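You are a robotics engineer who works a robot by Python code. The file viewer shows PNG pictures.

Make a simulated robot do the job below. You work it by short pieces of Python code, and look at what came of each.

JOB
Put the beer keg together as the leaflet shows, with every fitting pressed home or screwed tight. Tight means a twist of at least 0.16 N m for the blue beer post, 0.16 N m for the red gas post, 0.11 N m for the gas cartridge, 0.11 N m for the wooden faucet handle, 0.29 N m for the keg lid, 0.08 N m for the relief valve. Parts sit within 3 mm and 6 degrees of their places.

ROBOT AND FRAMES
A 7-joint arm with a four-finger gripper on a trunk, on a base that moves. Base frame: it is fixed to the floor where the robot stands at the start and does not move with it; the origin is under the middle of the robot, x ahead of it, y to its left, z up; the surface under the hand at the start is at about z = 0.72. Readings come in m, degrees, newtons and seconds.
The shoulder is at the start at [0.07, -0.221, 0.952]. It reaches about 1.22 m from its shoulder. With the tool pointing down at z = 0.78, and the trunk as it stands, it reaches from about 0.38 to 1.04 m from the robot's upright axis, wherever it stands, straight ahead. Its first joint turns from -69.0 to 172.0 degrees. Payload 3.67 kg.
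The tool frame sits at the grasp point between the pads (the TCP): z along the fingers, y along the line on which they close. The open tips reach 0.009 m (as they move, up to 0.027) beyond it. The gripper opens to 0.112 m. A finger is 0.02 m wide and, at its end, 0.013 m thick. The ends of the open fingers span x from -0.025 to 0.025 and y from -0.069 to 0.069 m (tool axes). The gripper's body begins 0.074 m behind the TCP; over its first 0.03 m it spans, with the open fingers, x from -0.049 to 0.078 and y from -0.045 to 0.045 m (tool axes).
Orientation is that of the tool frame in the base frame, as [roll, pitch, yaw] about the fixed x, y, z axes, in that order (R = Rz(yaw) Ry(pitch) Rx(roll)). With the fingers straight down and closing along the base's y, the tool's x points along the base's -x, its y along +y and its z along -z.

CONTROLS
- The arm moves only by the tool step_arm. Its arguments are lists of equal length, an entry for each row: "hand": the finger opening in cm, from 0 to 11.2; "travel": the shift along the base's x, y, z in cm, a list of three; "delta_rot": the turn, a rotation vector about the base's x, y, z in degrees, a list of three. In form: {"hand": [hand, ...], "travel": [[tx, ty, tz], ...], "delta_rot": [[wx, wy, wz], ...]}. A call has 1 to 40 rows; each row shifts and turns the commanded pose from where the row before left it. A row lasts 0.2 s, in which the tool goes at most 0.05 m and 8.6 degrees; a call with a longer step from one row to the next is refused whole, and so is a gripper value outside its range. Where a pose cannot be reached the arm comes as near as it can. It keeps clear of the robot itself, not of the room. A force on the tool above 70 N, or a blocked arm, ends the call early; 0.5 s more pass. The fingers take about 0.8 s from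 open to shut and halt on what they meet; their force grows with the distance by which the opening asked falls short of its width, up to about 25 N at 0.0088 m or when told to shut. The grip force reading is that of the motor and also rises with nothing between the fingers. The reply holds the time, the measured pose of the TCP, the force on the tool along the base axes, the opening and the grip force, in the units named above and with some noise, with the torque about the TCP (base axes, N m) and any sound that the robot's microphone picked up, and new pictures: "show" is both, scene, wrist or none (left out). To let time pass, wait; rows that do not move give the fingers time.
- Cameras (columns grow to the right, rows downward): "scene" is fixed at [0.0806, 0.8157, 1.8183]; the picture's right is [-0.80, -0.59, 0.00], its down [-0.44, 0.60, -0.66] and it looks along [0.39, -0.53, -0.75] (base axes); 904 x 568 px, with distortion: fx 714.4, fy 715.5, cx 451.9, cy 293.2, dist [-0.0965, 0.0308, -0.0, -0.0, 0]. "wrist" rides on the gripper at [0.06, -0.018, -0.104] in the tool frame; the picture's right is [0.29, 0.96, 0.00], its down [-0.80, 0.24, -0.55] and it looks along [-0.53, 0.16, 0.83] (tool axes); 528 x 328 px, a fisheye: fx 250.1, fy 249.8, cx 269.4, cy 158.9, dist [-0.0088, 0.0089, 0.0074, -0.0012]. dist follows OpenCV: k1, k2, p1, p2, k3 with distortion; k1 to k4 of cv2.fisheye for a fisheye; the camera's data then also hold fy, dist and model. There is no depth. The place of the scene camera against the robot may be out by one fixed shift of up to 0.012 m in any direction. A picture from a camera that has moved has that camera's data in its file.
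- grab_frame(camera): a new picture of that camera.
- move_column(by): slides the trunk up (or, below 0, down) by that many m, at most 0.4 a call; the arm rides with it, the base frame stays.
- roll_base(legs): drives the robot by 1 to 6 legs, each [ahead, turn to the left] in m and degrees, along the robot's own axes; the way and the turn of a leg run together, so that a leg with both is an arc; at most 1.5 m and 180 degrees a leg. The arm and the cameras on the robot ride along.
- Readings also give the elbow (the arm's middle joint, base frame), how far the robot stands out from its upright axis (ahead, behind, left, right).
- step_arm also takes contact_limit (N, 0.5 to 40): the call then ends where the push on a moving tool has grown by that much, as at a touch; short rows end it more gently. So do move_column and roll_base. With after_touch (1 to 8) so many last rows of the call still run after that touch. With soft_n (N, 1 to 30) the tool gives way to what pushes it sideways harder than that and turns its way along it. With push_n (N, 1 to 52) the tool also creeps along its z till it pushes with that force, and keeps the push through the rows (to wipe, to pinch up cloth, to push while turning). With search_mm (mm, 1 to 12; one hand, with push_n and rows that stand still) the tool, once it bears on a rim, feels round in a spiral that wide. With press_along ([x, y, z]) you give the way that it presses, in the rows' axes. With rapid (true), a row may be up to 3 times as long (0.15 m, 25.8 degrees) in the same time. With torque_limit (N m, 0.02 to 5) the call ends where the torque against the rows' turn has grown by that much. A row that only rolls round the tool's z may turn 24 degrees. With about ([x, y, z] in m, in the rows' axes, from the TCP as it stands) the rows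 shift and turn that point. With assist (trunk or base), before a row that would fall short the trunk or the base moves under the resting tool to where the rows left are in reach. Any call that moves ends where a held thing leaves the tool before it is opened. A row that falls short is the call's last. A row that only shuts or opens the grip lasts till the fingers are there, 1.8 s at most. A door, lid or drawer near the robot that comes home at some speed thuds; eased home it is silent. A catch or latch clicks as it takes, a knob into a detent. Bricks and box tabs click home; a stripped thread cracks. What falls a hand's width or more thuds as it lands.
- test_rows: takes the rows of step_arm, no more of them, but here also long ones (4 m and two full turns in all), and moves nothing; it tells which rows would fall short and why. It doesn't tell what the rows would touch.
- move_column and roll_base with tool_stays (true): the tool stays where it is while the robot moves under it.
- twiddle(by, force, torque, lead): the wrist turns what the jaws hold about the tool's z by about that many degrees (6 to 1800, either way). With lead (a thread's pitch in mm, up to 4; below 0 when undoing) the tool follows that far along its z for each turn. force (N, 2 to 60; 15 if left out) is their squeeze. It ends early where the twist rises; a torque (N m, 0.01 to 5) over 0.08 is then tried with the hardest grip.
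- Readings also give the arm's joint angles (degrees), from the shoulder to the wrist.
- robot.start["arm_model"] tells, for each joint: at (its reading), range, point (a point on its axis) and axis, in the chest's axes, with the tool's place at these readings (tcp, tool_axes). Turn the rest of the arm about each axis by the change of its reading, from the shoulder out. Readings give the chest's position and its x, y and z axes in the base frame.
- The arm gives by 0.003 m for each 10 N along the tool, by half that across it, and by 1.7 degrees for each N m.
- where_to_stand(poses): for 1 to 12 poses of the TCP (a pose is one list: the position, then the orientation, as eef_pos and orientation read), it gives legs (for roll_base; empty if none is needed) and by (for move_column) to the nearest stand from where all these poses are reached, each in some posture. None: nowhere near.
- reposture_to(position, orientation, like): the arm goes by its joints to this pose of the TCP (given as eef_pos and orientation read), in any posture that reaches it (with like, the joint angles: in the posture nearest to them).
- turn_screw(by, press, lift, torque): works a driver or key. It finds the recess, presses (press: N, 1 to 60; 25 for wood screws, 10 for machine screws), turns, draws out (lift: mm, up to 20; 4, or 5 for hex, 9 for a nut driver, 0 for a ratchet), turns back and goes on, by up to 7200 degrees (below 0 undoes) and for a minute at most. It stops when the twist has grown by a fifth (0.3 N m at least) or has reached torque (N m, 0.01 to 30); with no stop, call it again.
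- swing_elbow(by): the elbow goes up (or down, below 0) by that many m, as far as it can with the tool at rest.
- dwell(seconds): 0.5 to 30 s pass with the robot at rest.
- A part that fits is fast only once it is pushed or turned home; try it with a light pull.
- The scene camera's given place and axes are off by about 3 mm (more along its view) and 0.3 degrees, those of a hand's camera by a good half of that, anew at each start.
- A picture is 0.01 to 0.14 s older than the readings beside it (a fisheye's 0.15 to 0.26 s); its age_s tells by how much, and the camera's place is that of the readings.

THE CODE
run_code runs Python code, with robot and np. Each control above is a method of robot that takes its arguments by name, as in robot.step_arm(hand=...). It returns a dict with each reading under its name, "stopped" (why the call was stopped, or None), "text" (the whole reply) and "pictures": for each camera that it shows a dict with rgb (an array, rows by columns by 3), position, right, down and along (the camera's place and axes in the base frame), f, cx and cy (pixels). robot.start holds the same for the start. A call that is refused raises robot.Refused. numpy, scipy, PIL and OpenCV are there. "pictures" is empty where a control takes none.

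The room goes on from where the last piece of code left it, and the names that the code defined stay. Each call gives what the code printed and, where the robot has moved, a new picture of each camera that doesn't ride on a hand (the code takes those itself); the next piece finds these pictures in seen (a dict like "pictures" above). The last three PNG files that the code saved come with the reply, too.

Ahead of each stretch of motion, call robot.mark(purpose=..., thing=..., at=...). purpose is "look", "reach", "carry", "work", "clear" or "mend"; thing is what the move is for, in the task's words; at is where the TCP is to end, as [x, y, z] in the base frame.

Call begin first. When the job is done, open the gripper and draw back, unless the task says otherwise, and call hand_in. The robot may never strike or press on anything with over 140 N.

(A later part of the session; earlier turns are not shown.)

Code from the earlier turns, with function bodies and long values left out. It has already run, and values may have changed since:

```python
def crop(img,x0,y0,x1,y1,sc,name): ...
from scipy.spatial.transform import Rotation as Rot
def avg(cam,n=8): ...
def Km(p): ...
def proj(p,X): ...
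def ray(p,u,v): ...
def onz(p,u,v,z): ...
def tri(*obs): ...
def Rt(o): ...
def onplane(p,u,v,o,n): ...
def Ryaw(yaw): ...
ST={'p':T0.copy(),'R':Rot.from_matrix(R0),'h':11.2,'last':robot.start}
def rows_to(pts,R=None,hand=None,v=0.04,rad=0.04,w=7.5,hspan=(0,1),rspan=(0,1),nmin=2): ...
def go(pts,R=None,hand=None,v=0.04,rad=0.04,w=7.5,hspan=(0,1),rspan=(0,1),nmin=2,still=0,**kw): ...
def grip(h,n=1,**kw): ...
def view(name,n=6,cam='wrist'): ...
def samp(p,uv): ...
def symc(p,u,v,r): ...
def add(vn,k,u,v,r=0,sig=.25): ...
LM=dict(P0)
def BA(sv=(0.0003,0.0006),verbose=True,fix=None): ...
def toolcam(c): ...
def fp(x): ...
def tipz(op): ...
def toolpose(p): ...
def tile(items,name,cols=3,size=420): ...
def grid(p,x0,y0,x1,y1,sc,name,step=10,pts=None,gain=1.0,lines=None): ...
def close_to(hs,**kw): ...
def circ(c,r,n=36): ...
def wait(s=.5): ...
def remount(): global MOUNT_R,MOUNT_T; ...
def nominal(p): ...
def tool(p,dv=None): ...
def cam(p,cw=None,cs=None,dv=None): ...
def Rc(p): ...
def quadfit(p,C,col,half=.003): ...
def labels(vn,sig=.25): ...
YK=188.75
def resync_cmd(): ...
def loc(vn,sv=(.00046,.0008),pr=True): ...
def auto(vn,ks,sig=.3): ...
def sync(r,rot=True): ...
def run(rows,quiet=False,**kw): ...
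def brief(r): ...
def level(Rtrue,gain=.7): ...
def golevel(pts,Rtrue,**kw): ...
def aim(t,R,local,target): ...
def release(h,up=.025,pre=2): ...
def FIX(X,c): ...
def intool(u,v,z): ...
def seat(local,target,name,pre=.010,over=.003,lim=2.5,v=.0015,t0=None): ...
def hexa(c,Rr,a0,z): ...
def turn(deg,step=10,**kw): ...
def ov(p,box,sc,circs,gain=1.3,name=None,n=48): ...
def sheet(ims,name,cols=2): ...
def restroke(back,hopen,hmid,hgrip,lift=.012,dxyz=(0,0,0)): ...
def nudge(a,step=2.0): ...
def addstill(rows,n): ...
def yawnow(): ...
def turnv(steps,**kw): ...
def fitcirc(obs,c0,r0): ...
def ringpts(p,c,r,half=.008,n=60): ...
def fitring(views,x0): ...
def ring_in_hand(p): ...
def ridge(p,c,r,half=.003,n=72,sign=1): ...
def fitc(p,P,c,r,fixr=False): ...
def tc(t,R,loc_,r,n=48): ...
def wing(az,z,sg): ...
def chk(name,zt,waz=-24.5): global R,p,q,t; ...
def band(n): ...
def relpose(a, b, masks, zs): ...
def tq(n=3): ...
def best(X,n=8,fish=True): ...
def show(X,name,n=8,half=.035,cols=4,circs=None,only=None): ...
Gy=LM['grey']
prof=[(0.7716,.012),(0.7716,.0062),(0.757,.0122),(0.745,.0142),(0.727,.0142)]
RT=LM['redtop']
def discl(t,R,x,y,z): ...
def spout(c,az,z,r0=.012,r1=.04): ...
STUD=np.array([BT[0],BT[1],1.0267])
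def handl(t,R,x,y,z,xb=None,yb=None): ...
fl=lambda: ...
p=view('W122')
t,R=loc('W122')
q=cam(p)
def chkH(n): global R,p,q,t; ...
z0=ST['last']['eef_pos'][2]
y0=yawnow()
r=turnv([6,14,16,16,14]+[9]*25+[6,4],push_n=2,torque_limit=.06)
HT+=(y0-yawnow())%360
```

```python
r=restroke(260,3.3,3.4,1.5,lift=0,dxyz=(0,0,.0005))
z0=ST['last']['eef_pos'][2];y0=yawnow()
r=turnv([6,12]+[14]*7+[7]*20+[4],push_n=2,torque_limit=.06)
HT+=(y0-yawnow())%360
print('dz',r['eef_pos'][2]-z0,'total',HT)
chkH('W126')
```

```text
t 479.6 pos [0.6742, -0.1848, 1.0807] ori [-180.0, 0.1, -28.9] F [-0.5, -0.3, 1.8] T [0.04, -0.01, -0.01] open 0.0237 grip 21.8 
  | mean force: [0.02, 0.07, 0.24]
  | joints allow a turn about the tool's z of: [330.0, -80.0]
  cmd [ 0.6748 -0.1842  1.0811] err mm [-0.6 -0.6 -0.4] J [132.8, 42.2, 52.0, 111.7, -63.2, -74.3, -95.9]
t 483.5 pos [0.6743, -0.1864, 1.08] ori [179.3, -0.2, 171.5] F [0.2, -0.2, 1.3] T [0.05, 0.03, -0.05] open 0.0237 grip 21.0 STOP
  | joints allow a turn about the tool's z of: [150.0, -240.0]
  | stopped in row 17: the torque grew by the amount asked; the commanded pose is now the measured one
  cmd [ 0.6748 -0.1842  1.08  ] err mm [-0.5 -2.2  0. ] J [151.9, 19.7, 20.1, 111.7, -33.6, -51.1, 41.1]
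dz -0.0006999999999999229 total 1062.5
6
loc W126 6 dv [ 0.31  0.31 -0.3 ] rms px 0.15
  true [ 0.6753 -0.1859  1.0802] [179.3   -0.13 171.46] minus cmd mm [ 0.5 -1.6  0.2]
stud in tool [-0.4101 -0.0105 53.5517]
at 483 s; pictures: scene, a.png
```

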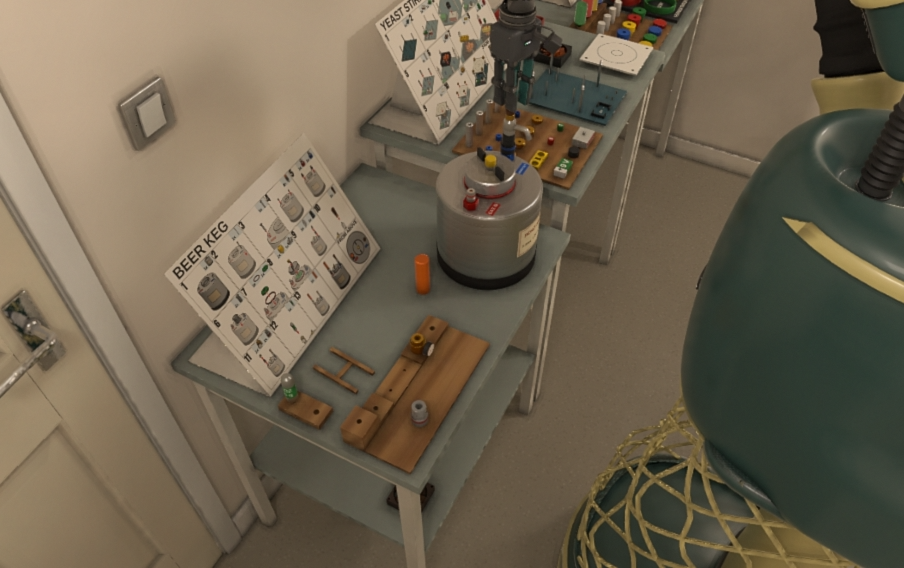

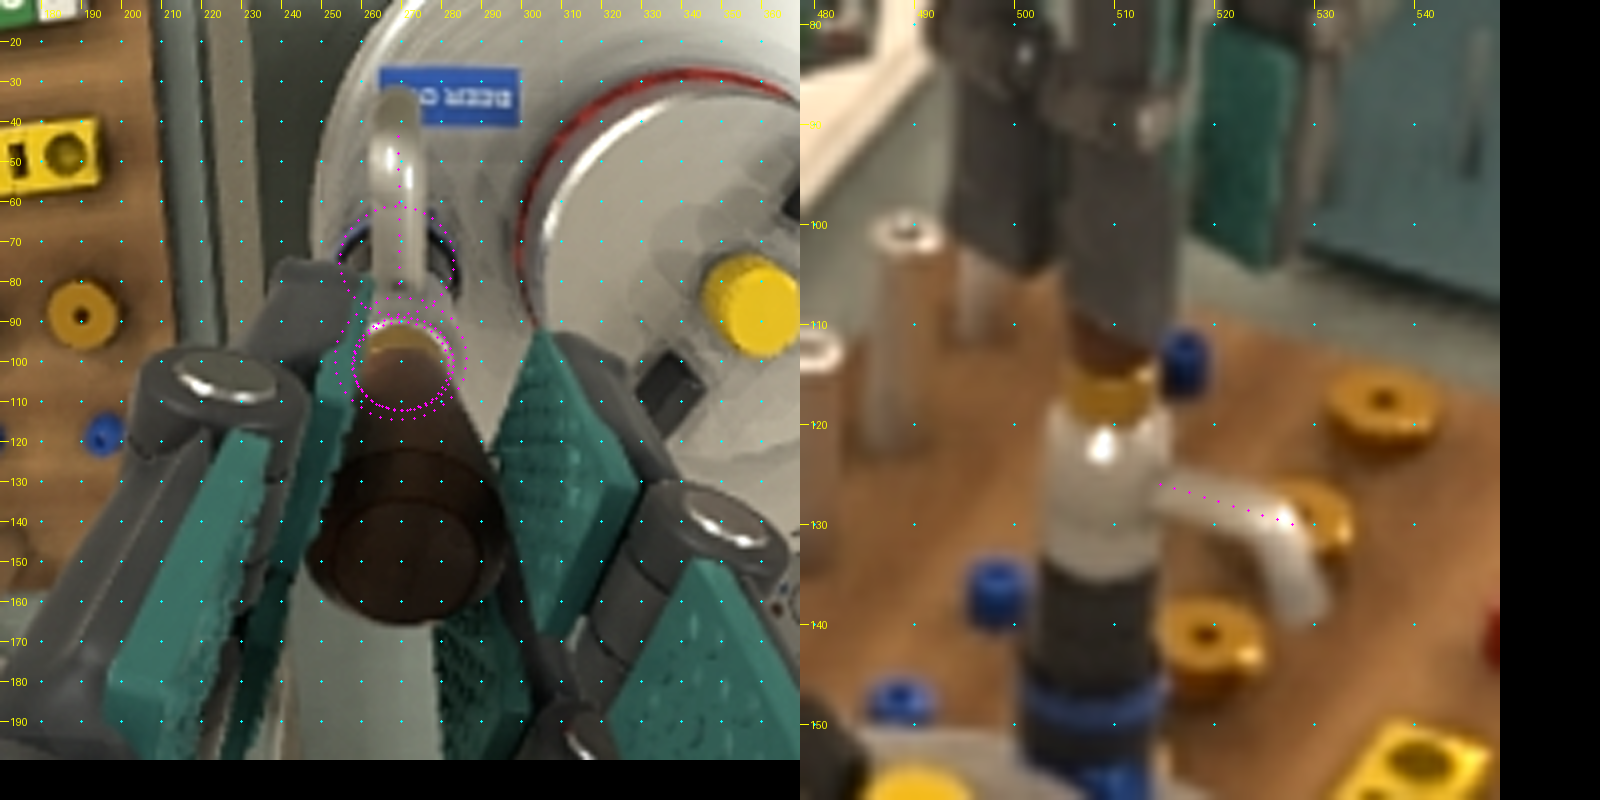

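```python
for a in(4,4,3,3,3,3,3):
    nudge(a);m=tq(2)
    if m>.135: break
```

```text
yaw 167.9 T [0.06, 0.01, 0.12] F [-0.3, 1.5, 0.9] open 0.0237  []
  Tz [0.12, 0.1, 0.1] mean 0.107
yaw 164.0 T [-0.01, 0.08, 0.13] F [-0.9, -0.4, 0.0] open 0.0237  []
  Tz [0.13, 0.14, 0.17] mean 0.147
at 486 s; pictures: scene
```

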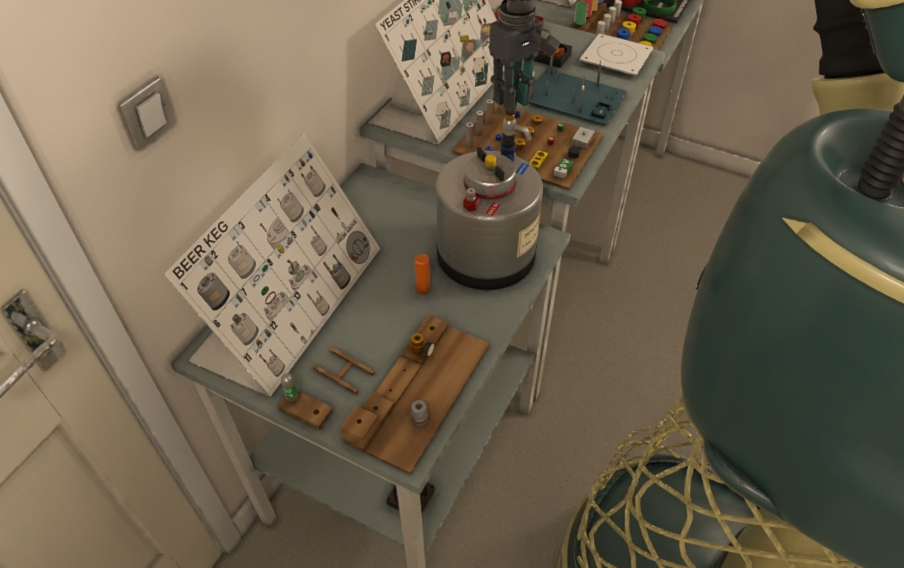

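```python
o=ST['last']['orientation'];print(o,ST['last']['eef_pos'])
ST['R']=Rot.from_euler('xyz',o,degrees=True);ST['p']=np.array([0.6748,-0.186,1.080])
robot.mark(purpose='clear',thing='wooden faucet handle',at=[0.675,-0.186,1.125])
r=run(dict(hand=[2.9,3.4,3.4,3.4],travel=[[0,0,0],[0,0,.1],[0,0,.8],[0,0,1.8]],delta_rot=[[0,0,0]]*4),quiet=True)
hv=Gy+[0,0,.05]
robot.mark(purpose='reach',thing='grey disconnect',at=[float(Gy[0]),float(Gy[1]),0.781])
p0=ST['p'].copy()
rows=rows_to([p0+[0,0,.045],[0.585,0.08,1.08],[hv[0],hv[1],0.93],hv],R=Ryaw(YK),hand=3.4,v=.045,rad=[.026,.12,.07],rspan=(.1,.85))
print(len(rows['hand']),robot.test_rows(**rows)['text'][:300])
r=run(addstill(rows,2));print(r['elbow'])
p=view('W127');auto('W127',{'grey':.010});t,R=loc('W127');q=cam(p)
print('grey in tool',R.T@(Gy-t)*1e3)
grid(p,220,40,330,150,10,'a.png',gain=1.4,lines=[proj(q,circ([Gy[0],Gy[1],z],r_)) for z,r_ in prof])
```

```text
[179.6, -0.3, 164.0] [0.6758, -0.1861, 1.0807]
18 every row is in reach
t 492.2 pos [0.5186, 0.3123, 0.8225] ori [179.8, 0.2, -171.6] F [0.4, -0.7, 0.2] T [0.0, 0.01, 0.04] open 0.0344 grip 0.0 
  | mean force: [0.18, 0.04, -0.44]
  | joints allow a turn about the tool's z of: [40.0, -260.0]
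  cmd [0.5186 0.3114 0.8216] err mm [0.  0.9 0.9] J [118.0, -16.2, 53.7, 99.2, -61.8, -45.9, 86.4]
[0.5139, -0.0465, 1.3655]
loc W127 1 dv [ 0.08 -0.52 -0.05] rms px 0.12
  true [0.5181 0.3124 0.8224] [ 179.81    0.18 -171.58] minus cmd mm [-0.5  1.   0.8]
grey in tool [-0.1428 -1.2115 50.7695]
at 492 s; pictures: scene, a.png
```

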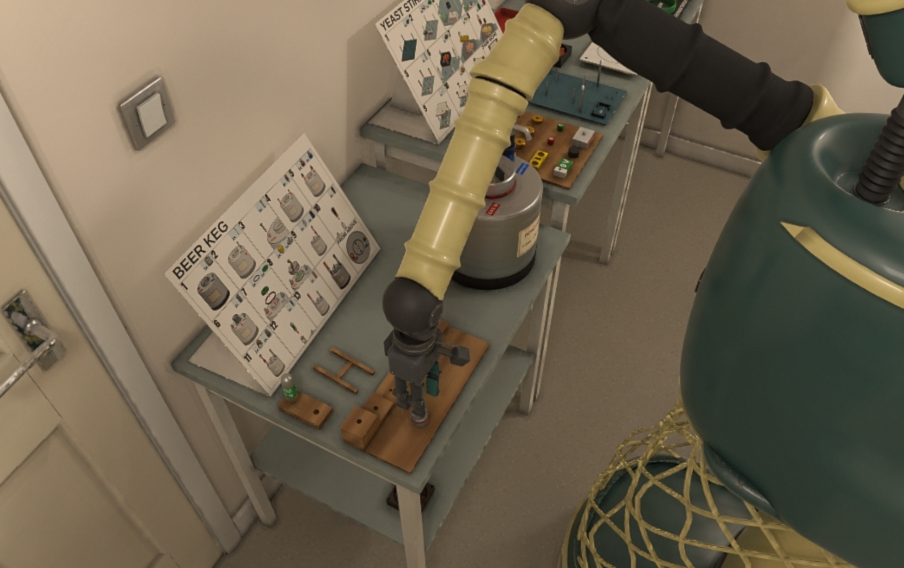

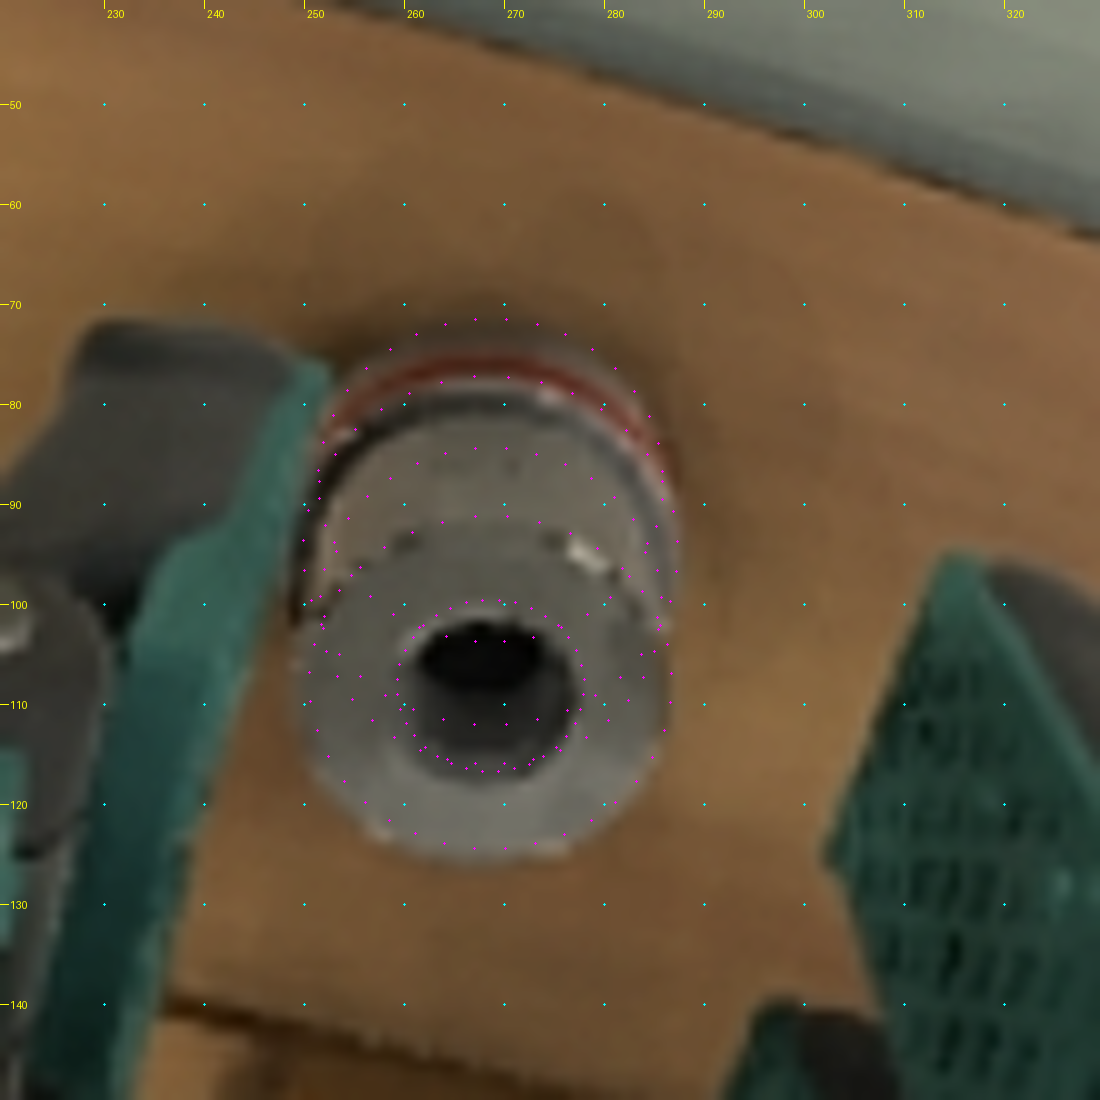

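```python
Gn=onz(q,267.9,109.0,Gy[2]);print(Gn)
d=aim(t,R,[0,0,.009],Gn);p0=ST['p'].copy()
r=golevel([p0+[d[0],d[1],-.018],p0+d],R,v=.016,rad=.008,still=1)
r=close_to([2.7,2.2,1.3,1.3])
p=view('W128');t,R=loc('W128');q=cam(p)
print('grey in tool',R.T@(Gn-t)*1e3)
grid(p,220,70,330,180,10,'a.png',gain=1.4,lines=discl(t,R,0,0,.009))
```

```text
[0.5193 0.3112 0.7716]
t 493.3 pos [0.5209, 0.3126, 0.7797] ori [-179.8, 0.2, -171.6] F [0.9, -0.5, 0.3] T [-0.04, 0.01, -0.02] open 0.0344 grip 0.0 
  | joints allow a turn about the tool's z of: [60.0, -260.0]
  cmd [0.5197 0.3101 0.7798] err mm [ 1.2  2.5 -0.1] J [112.6, -16.2, 53.0, 97.7, -67.6, -47.0, 89.0]
t 494.4 pos [0.5205, 0.3109, 0.7799] ori [-179.8, 0.2, -171.6] F [0.0, -0.9, 0.4] T [-0.06, -0.03, 0.0] open 0.022 grip 20.6 
  | mean force: [-0.26, -0.22, 0.34]
  | joints allow a turn about the tool's z of: [60.0, -260.0]
  cmd [0.5197 0.3101 0.7798] err mm [0.8 0.8 0.1] J [112.7, -16.1, 53.0, 97.8, -67.5, -47.0, 89.0]
  true [0.5197 0.3117 0.7802] [-179.85    0.14 -171.58] minus cmd mm [-0.   1.5  0.3]
grey in tool [ 0.5196 -0.404   8.576 ]
at 494 s; pictures: scene, a.png
```

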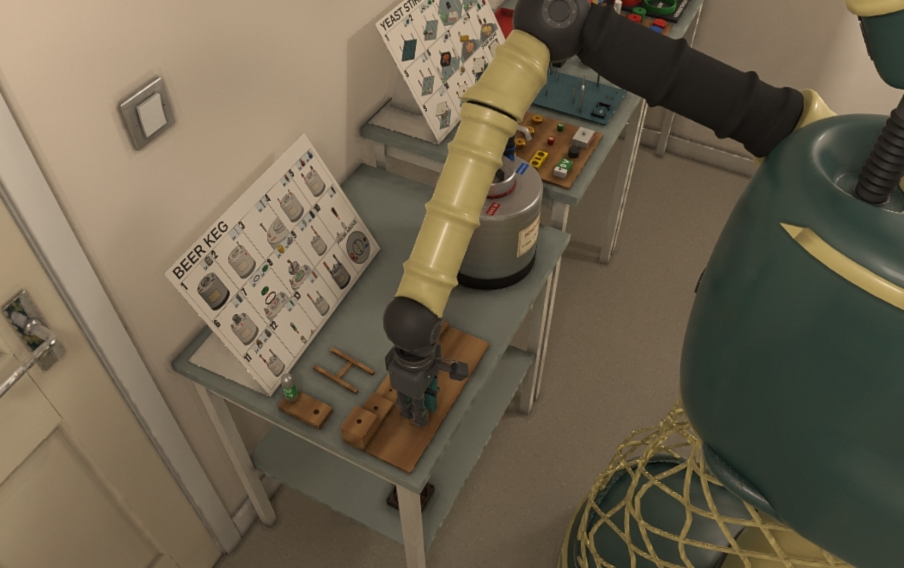

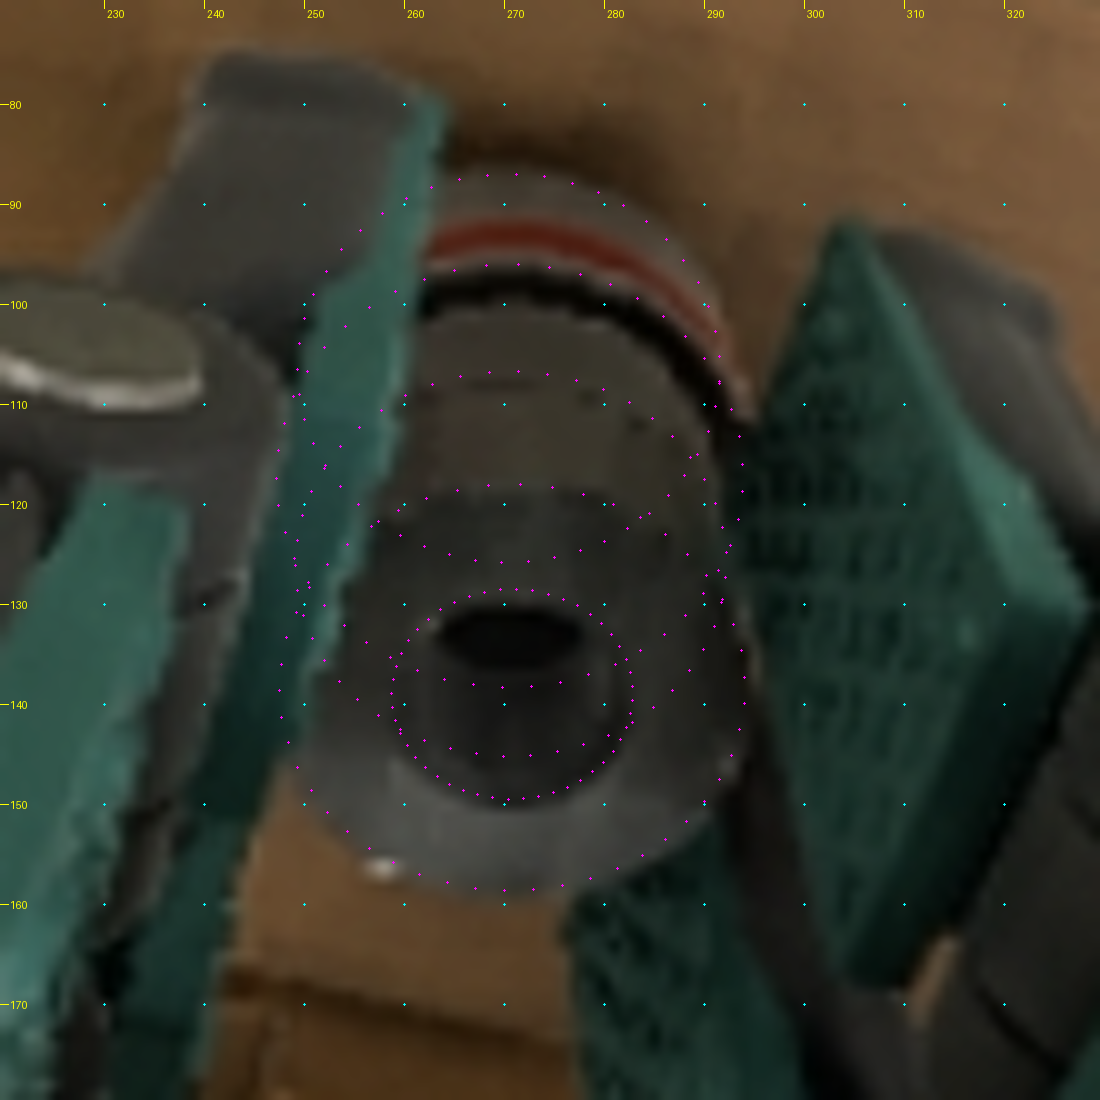

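```python
locG=np.array([0,0,.0529])
hv=RT+[0,0,.0529+.008]
robot.mark(purpose='carry',thing='grey disconnect',at=[float(RT[0]),float(RT[1]),0.992])
p0=ST['p'].copy()
rows=rows_to([p0+[0,0,.09],[0.575,0.17,1.04],hv+[-.012,.03,.04],hv+[0,0,.022],hv],v=.045,rad=[.04,.09,.03,.015])
print(len(rows['hand']),robot.test_rows(**rows)['text'][:300])
r=run(addstill(rows,2));print(r['elbow'])
p=view('W129');print(labels('W129'));t,R=loc('W129');q=cam(p)
print('post in tool',R.T@(RT-t)*1e3)
grid(p,130,0,380,200,5,'a.png',gain=1.3,lines=discl(t,R,0,0,.0083)[:1]+discl(t,R,0,0,.0083)[3:]+[proj(q,circ(RT,.0085))],pts=proj(q,[LM[k] for k in('B0','B1','B2','B3','G0','G1','G2','G3')]))
```

```text
15 every row is in reach
t 498.2 pos [0.6506, -0.0222, 1.0195] ori [-179.8, 0.2, -171.6] F [0.5, -0.7, -0.5] T [0.02, -0.05, 0.02] open 0.022 grip 19.7 
  | mean force: [0.03, 0.06, -0.38]
  | joints allow a turn about the tool's z of: [170.0, -240.0]
  cmd [ 0.6506 -0.0231  1.0191] err mm [-0.   0.9  0.4] J [127.8, 26.1, 54.9, 112.1, -62.4, -65.1, 60.8]
[0.4611, -0.4226, 1.4299]
6
loc W129 6 dv [ 0.44 -0.3  -0.17] rms px 0.18
  true [ 0.6511 -0.0232  1.0195] [-179.82    0.14 -171.58] minus cmd mm [ 0.4 -0.   0.4]
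post in tool [ 0.5516  0.2642 61.3116]
at 498 s; pictures: scene, a.png
```

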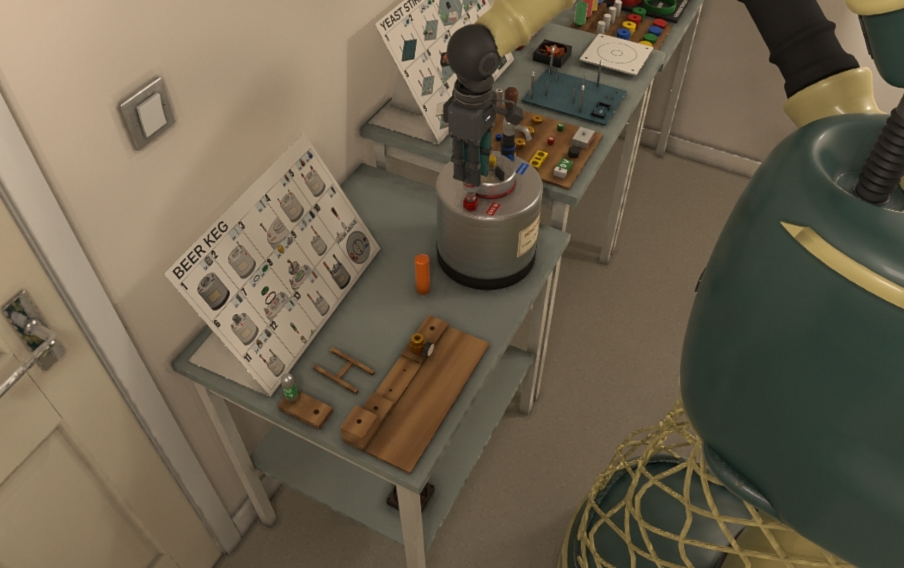

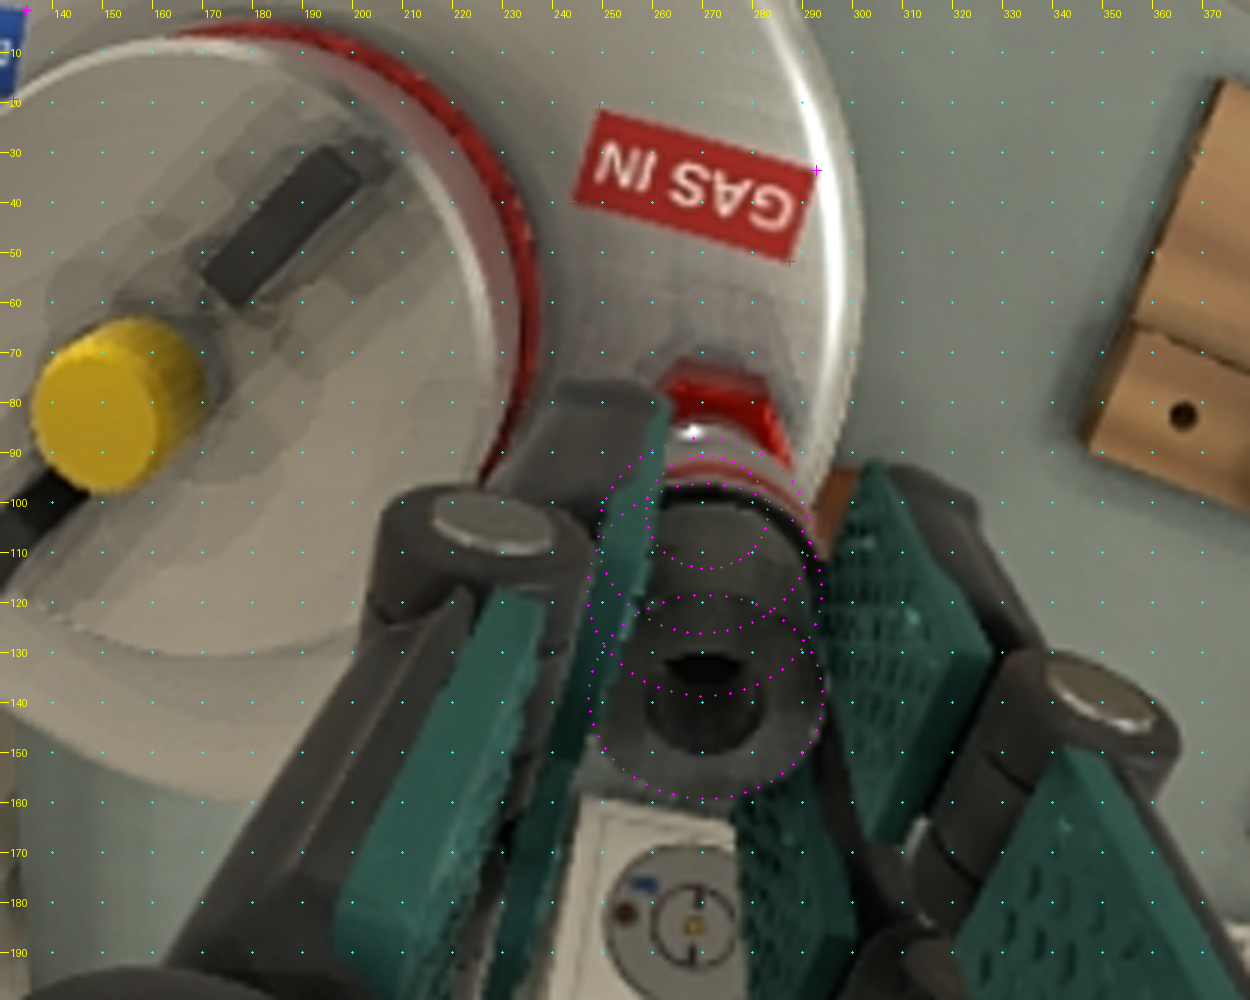

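```python
d=aim(t,R,locG,RT);print(d)
p0=ST['p']+[d[0],d[1],0]
r=go([p0+[0,0,-.002],p0+[0,0,d[2]-.006]],v=.003,rad=.001,contact_limit=5)
depth=RT[2]-(r['eef_pos'][2]-locG[2]);print('depth',depth)
if depth>.003:
    robot.mark(purpose='work',thing='grey disconnect',at=[float(RT[0]),float(RT[1]),0.992])
    r=go(ST['p']+[0,0,-.024],v=.002,contact_limit=22)
p=view('W130');print(labels('W130'));t,R=loc('W130');q=cam(p)
print('bottom z',(t+R@locG)[2],'post in tool',R.T@(RT-t)*1e3)
grid(p,190,20,350,190,6,'a.png',gain=1.5,lines=discl(t,R,0,0,.0083)[:1]+discl(t,R,0,0,.0083)[3:])
Rg=LM['reg']
show(Rg+[-.008,0,-.015],'b.png',n=8,half=.04)
```

```text
[-0.0006  0.0002 -0.0084]
t 500.5 pos [0.6495, -0.0233, 1.0052] ori [-179.5, 0.1, -171.6] F [1.5, -2.3, -0.3] T [-0.08, -0.06, 0.0] open 0.022 grip 20.5 STOP
  | joints allow a turn about the tool's z of: [170.0, -240.0]
  | stopped in row 8: the force on the tool changed by as much as was asked; the commanded pose now lies on the row's line, as far along as the tool got
  cmd [ 0.6501 -0.023   1.0052] err mm [-0.6 -0.3 -0. ] J [127.2, 25.5, 54.0, 112.5, -63.4, -63.7, 61.4]
depth 0.005899999999999905
t 503.7 pos [0.6507, -0.0227, 0.9923] ori [-179.7, 0.1, -171.7] F [-2.6, -2.3, 2.1] T [-0.04, 0.04, -0.02] open 0.022 grip 24.6 STOP
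  | joints allow a turn about the tool's z of: [160.0, -240.0]
  | heard: snap
  | stopped in row 14: the force on the tool changed by as much as was asked; the commanded pose now lies on the row's line, as far along as the tool got
  cmd [ 0.6501 -0.023   0.9923] err mm [ 0.6  0.3 -0. ] J [126.9, 25.0, 52.8, 112.6, -63.8, -62.3, 61.6]
6
loc W130 6 dv [-0.23  0.07 -0.13] rms px 0.14
  true [ 0.6504 -0.0225  0.9922] [-179.69    0.06 -171.63] minus cmd mm [ 0.3  0.5 -0.2]
bottom z 0.9392578044748338 post in tool [-0.1317 -0.4892 33.9603]
at 504 s; pictures: scene, a.png, b.png
```

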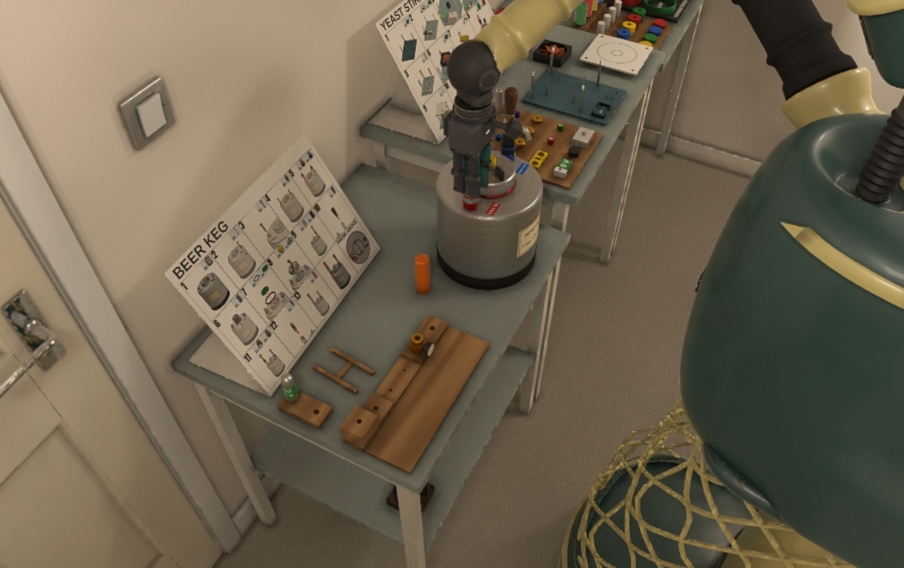

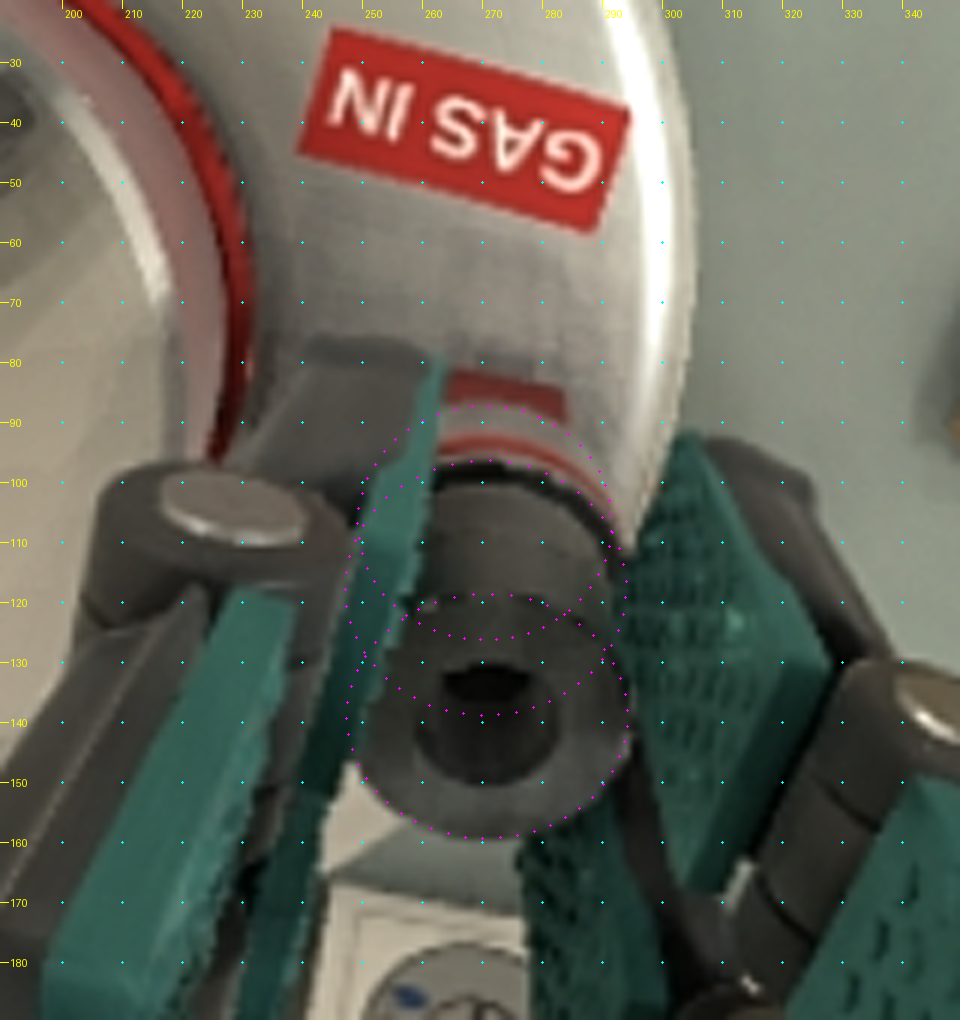

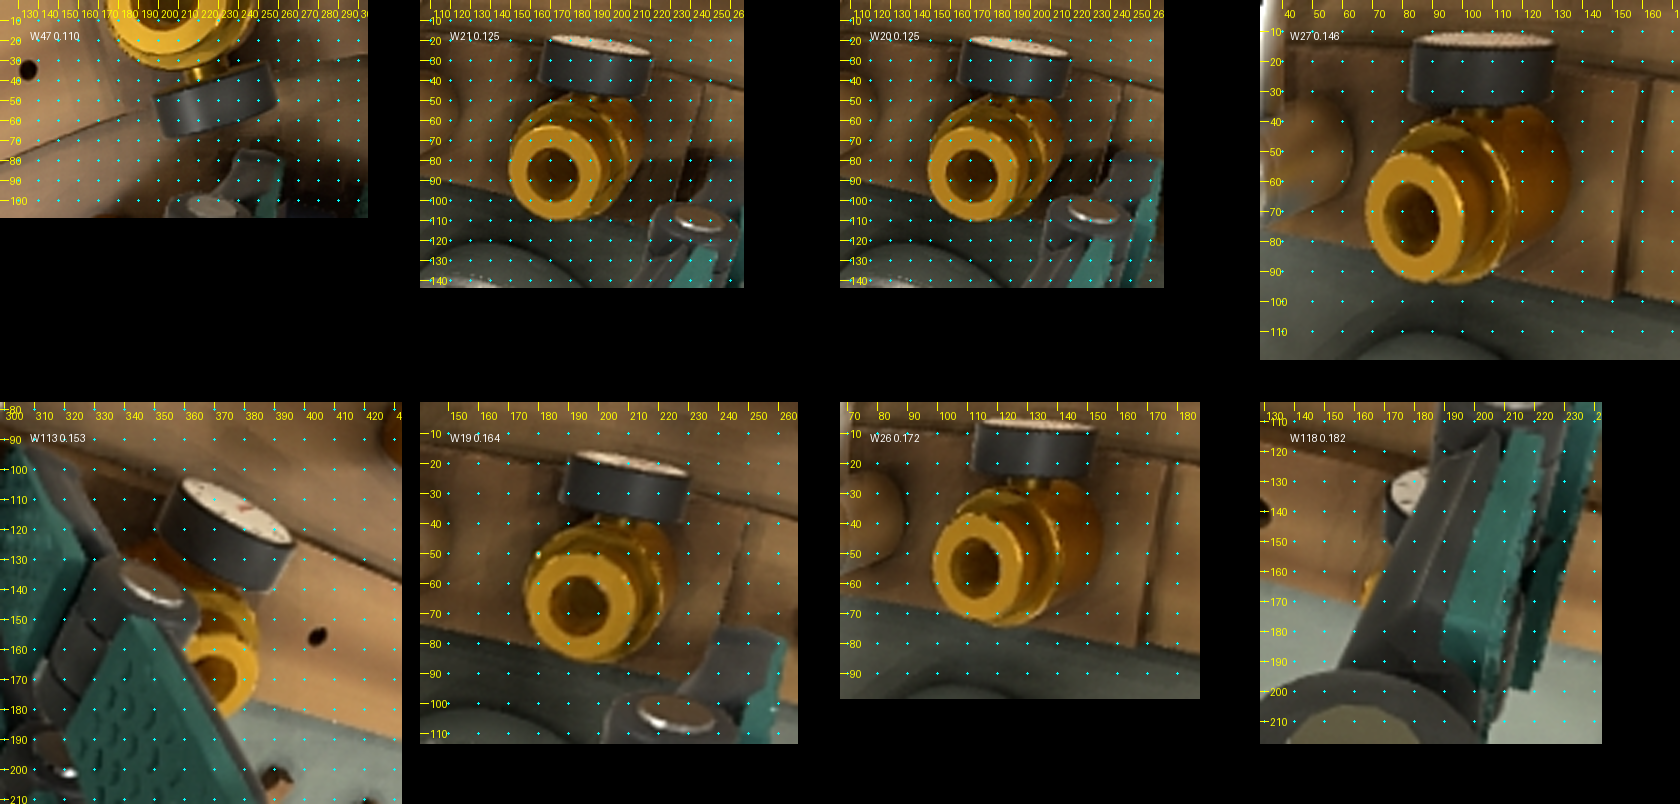

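```python
GT=np.array([RT[0],RT[1],0.9838]);LM['gtop']=GT
def gauge(c,az,s_,zc,r_,n=36):
    e_=np.array([np.cos(np.radians(az)),np.sin(np.radians(az)),0]);n_=np.array([-e_[1],e_[0],0]);a=np.linspace(0,2*np.pi,n,endpoint=False)
    return np.array([c[0],c[1],zc])+e_*s_+r_*(np.outer(np.cos(a),n_)+np.outer(np.sin(a),[0,0,1]))
rprof=[(Rg[2],.011),(Rg[2],.006),(Rg[2]-.010,.014),(Rg[2]-.034,.014)]
def regl(c=Rg,az=YK,s0=.018,s1=.028,dz=.019,rg=.013):
    return [circ([c[0],c[1],c[2]+z-Rg[2]],r_) for z,r_ in rprof]+[gauge(c,az,s0,c[2]-dz,rg),gauge(c,az,s1,c[2]-dz,rg)]
show(Rg+[-.008,0,-.015],'a.png',only=['W47','W20','W27','W113','W19','W107','W108','W112'],half=.036,circs=regl())
```

```text
at 504 s; pictures: a.png
```

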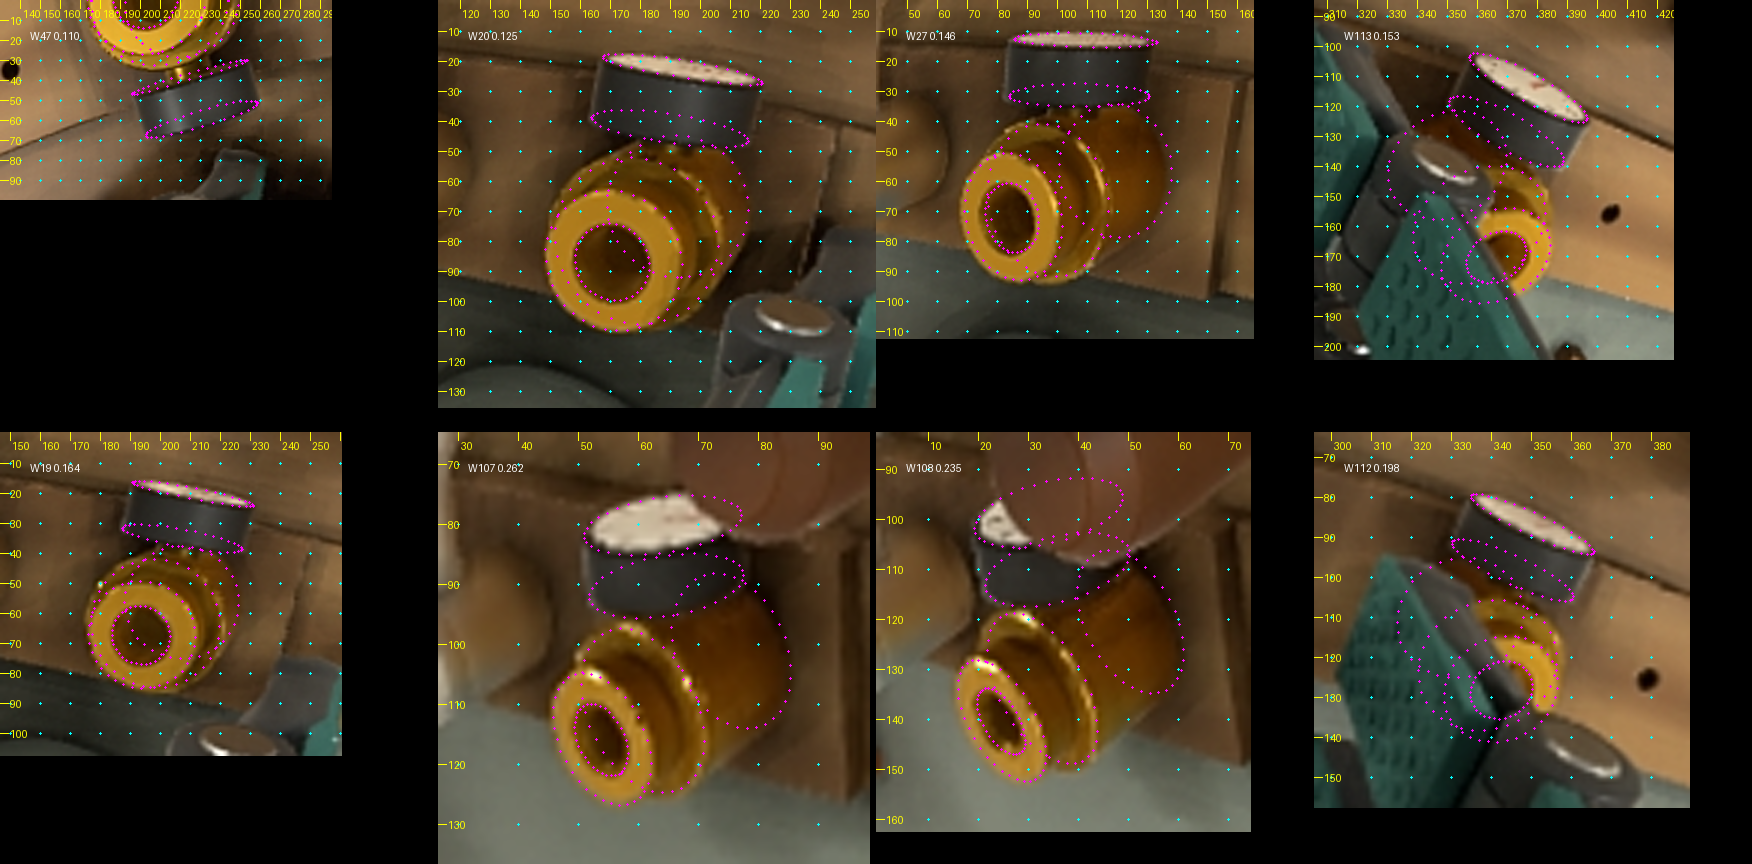

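```python
robot.mark(purpose='clear',thing='grey disconnect',at=[0.65,-0.023,1.03])
r=run(dict(hand=[2.7,3.2,3.2,3.2],travel=[[0,0,0],[0,0,.1],[0,0,.7],[0,0,1.5]],delta_rot=[[0,0,0]]*4),quiet=True)
hv=Rg+[0,0,.048]
robot.mark(purpose='reach',thing='regulator',at=[float(Rg[0]),float(Rg[1]),0.774])
p0=ST['p'].copy()
ST['R']=Rot.from_euler('xyz',[-179.8,0.1,-171.6],degrees=True)
rows=rows_to([p0+[0,0,.035],[0.622,0.14,1.02],[hv[0],hv[1],0.92],hv],R=Ryaw(YK),hand=3.7,v=.045,rad=[.022,.07,.05],rspan=(.1,.85))
print(len(rows['hand']),robot.test_rows(**rows)['text'][:300])
r=run(addstill(rows,2));print(r['elbow'])
p=view('W131');auto('W131',{'reg':.0095});t,R=loc('W131');q=cam(p)
print('reg in tool',R.T@(Rg-t)*1e3)
grid(p,220,35,330,145,10,'a.png',gain=1.5,lines=[proj(q,c) for c in regl()])
```

```text
12 every row is in reach
t 508.7 pos [0.6135, 0.1966, 0.8183] ori [179.9, -0.1, -171.3] F [0.2, 0.7, 0.1] T [0.0, 0.01, -0.04] open 0.0359 grip 0.1 
  | mean force: [0.6, 0.15, -0.46]
  | joints allow a turn about the tool's z of: [110.0, -250.0]
  cmd [0.6137 0.1947 0.8178] err mm [-0.2  1.9  0.5] J [114.0, -2.0, 51.1, 100.8, -67.6, -49.3, 77.1]
[0.556, -0.1737, 1.3396]
loc W131 1 dv [-0.26 -0.4  -0.16] rms px 0.12
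  true [0.6137 0.1956 0.8176] [ 179.86   -0.08 -171.29] minus cmd mm [ 0.   0.9 -0.2]
reg in tool [ 0.085  -1.0518 47.8038]
at 509 s; pictures: scene, a.png
```

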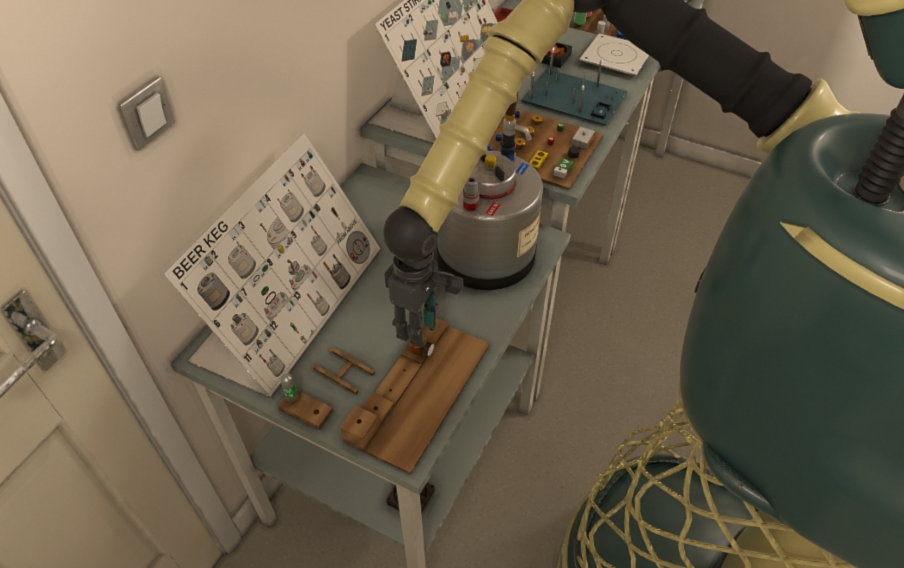

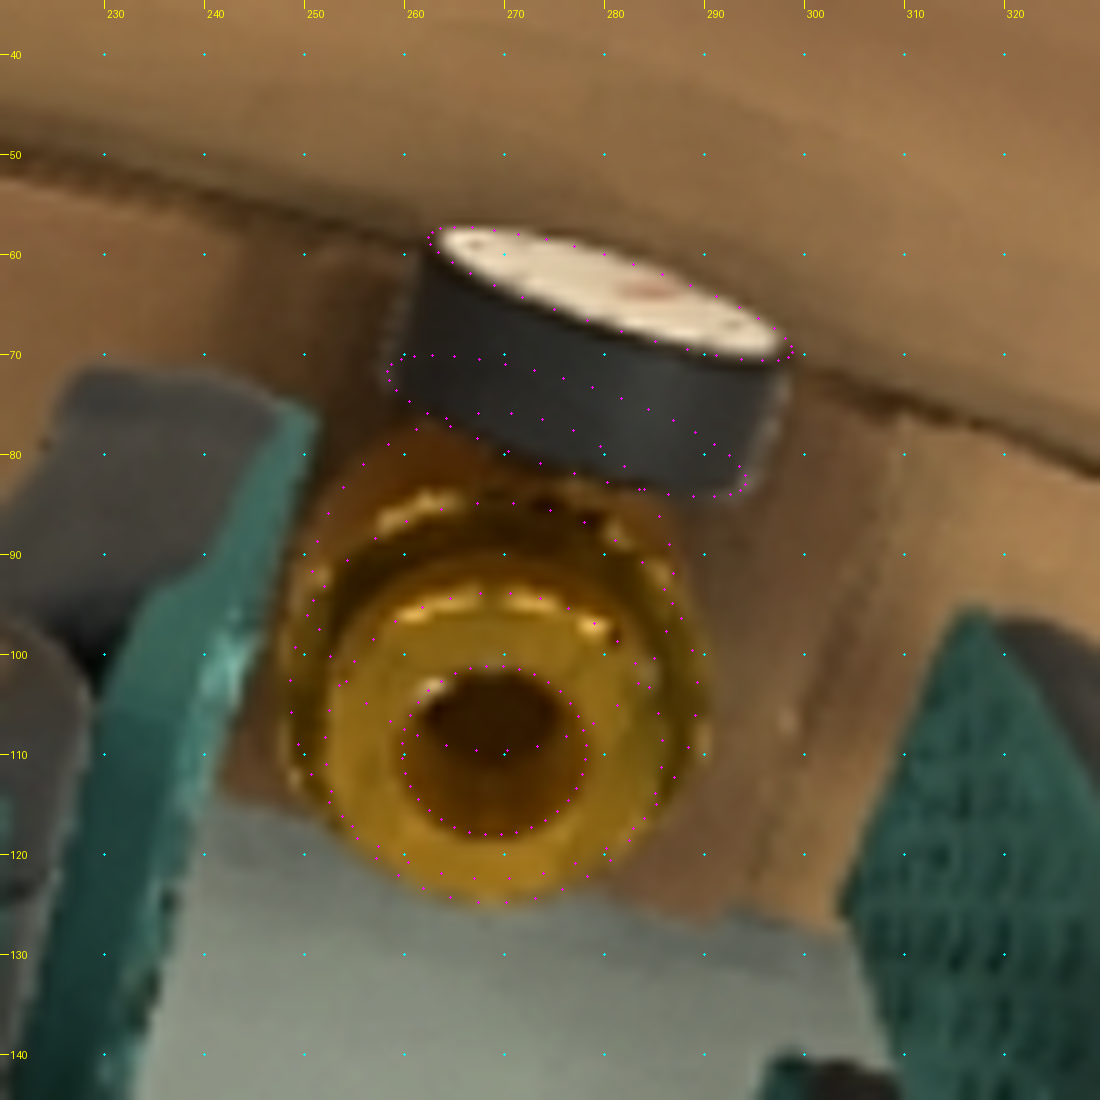

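```python
d=aim(t,R,[0,0,.0035],Rg);p0=ST['p'].copy()
r=go([p0+[d[0],d[1],-.018],p0+d],v=.016,rad=.008,still=1)
r=close_to([3.1,1.9,1.9])
p=view('W132');auto('W132',{'reg':.0095});t,R=loc('W132');q=cam(p)
print('reg in tool',R.T@(Rg-t)*1e3)
grid(p,220,60,330,170,10,'a.png',gain=1.8,lines=[proj(q,c) for c in regl()])
```

```text
t 510.2 pos [0.6136, 0.1941, 0.7721] ori [179.9, -0.1, -171.3] F [0.3, 0.5, 0.2] T [-0.02, 0.0, 0.01] open 0.0359 grip 0.0 
  | joints allow a turn about the tool's z of: [110.0, -250.0]
  cmd [0.6137 0.1937 0.7735] err mm [-0.1  0.4 -1.4] J [111.2, -3.7, 48.5, 99.5, -69.8, -46.5, 78.2]
t 511.4 pos [0.6131, 0.1934, 0.7724] ori [179.9, -0.1, -171.3] F [-0.3, 1.0, 1.6] T [0.04, 0.01, 0.0] open 0.0276 grip 25.1 
  | mean force: [-0.01, 0.02, 0.38]
  | joints allow a turn about the tool's z of: [110.0, -250.0]
  cmd [0.6137 0.1937 0.7735] err mm [-0.6 -0.3 -1.1] J [110.7, -3.3, 48.8, 99.6, -70.6, -46.9, 78.6]
loc W132 1 dv [-0.34  0.08 -0.15] rms px 0.07
  true [0.6129 0.1945 0.7722] [ 179.87   -0.07 -171.24] minus cmd mm [-0.8  0.8 -1.2]
reg in tool [-0.8328  0.0671  2.4752]
at 511 s; pictures: scene, a.png
```

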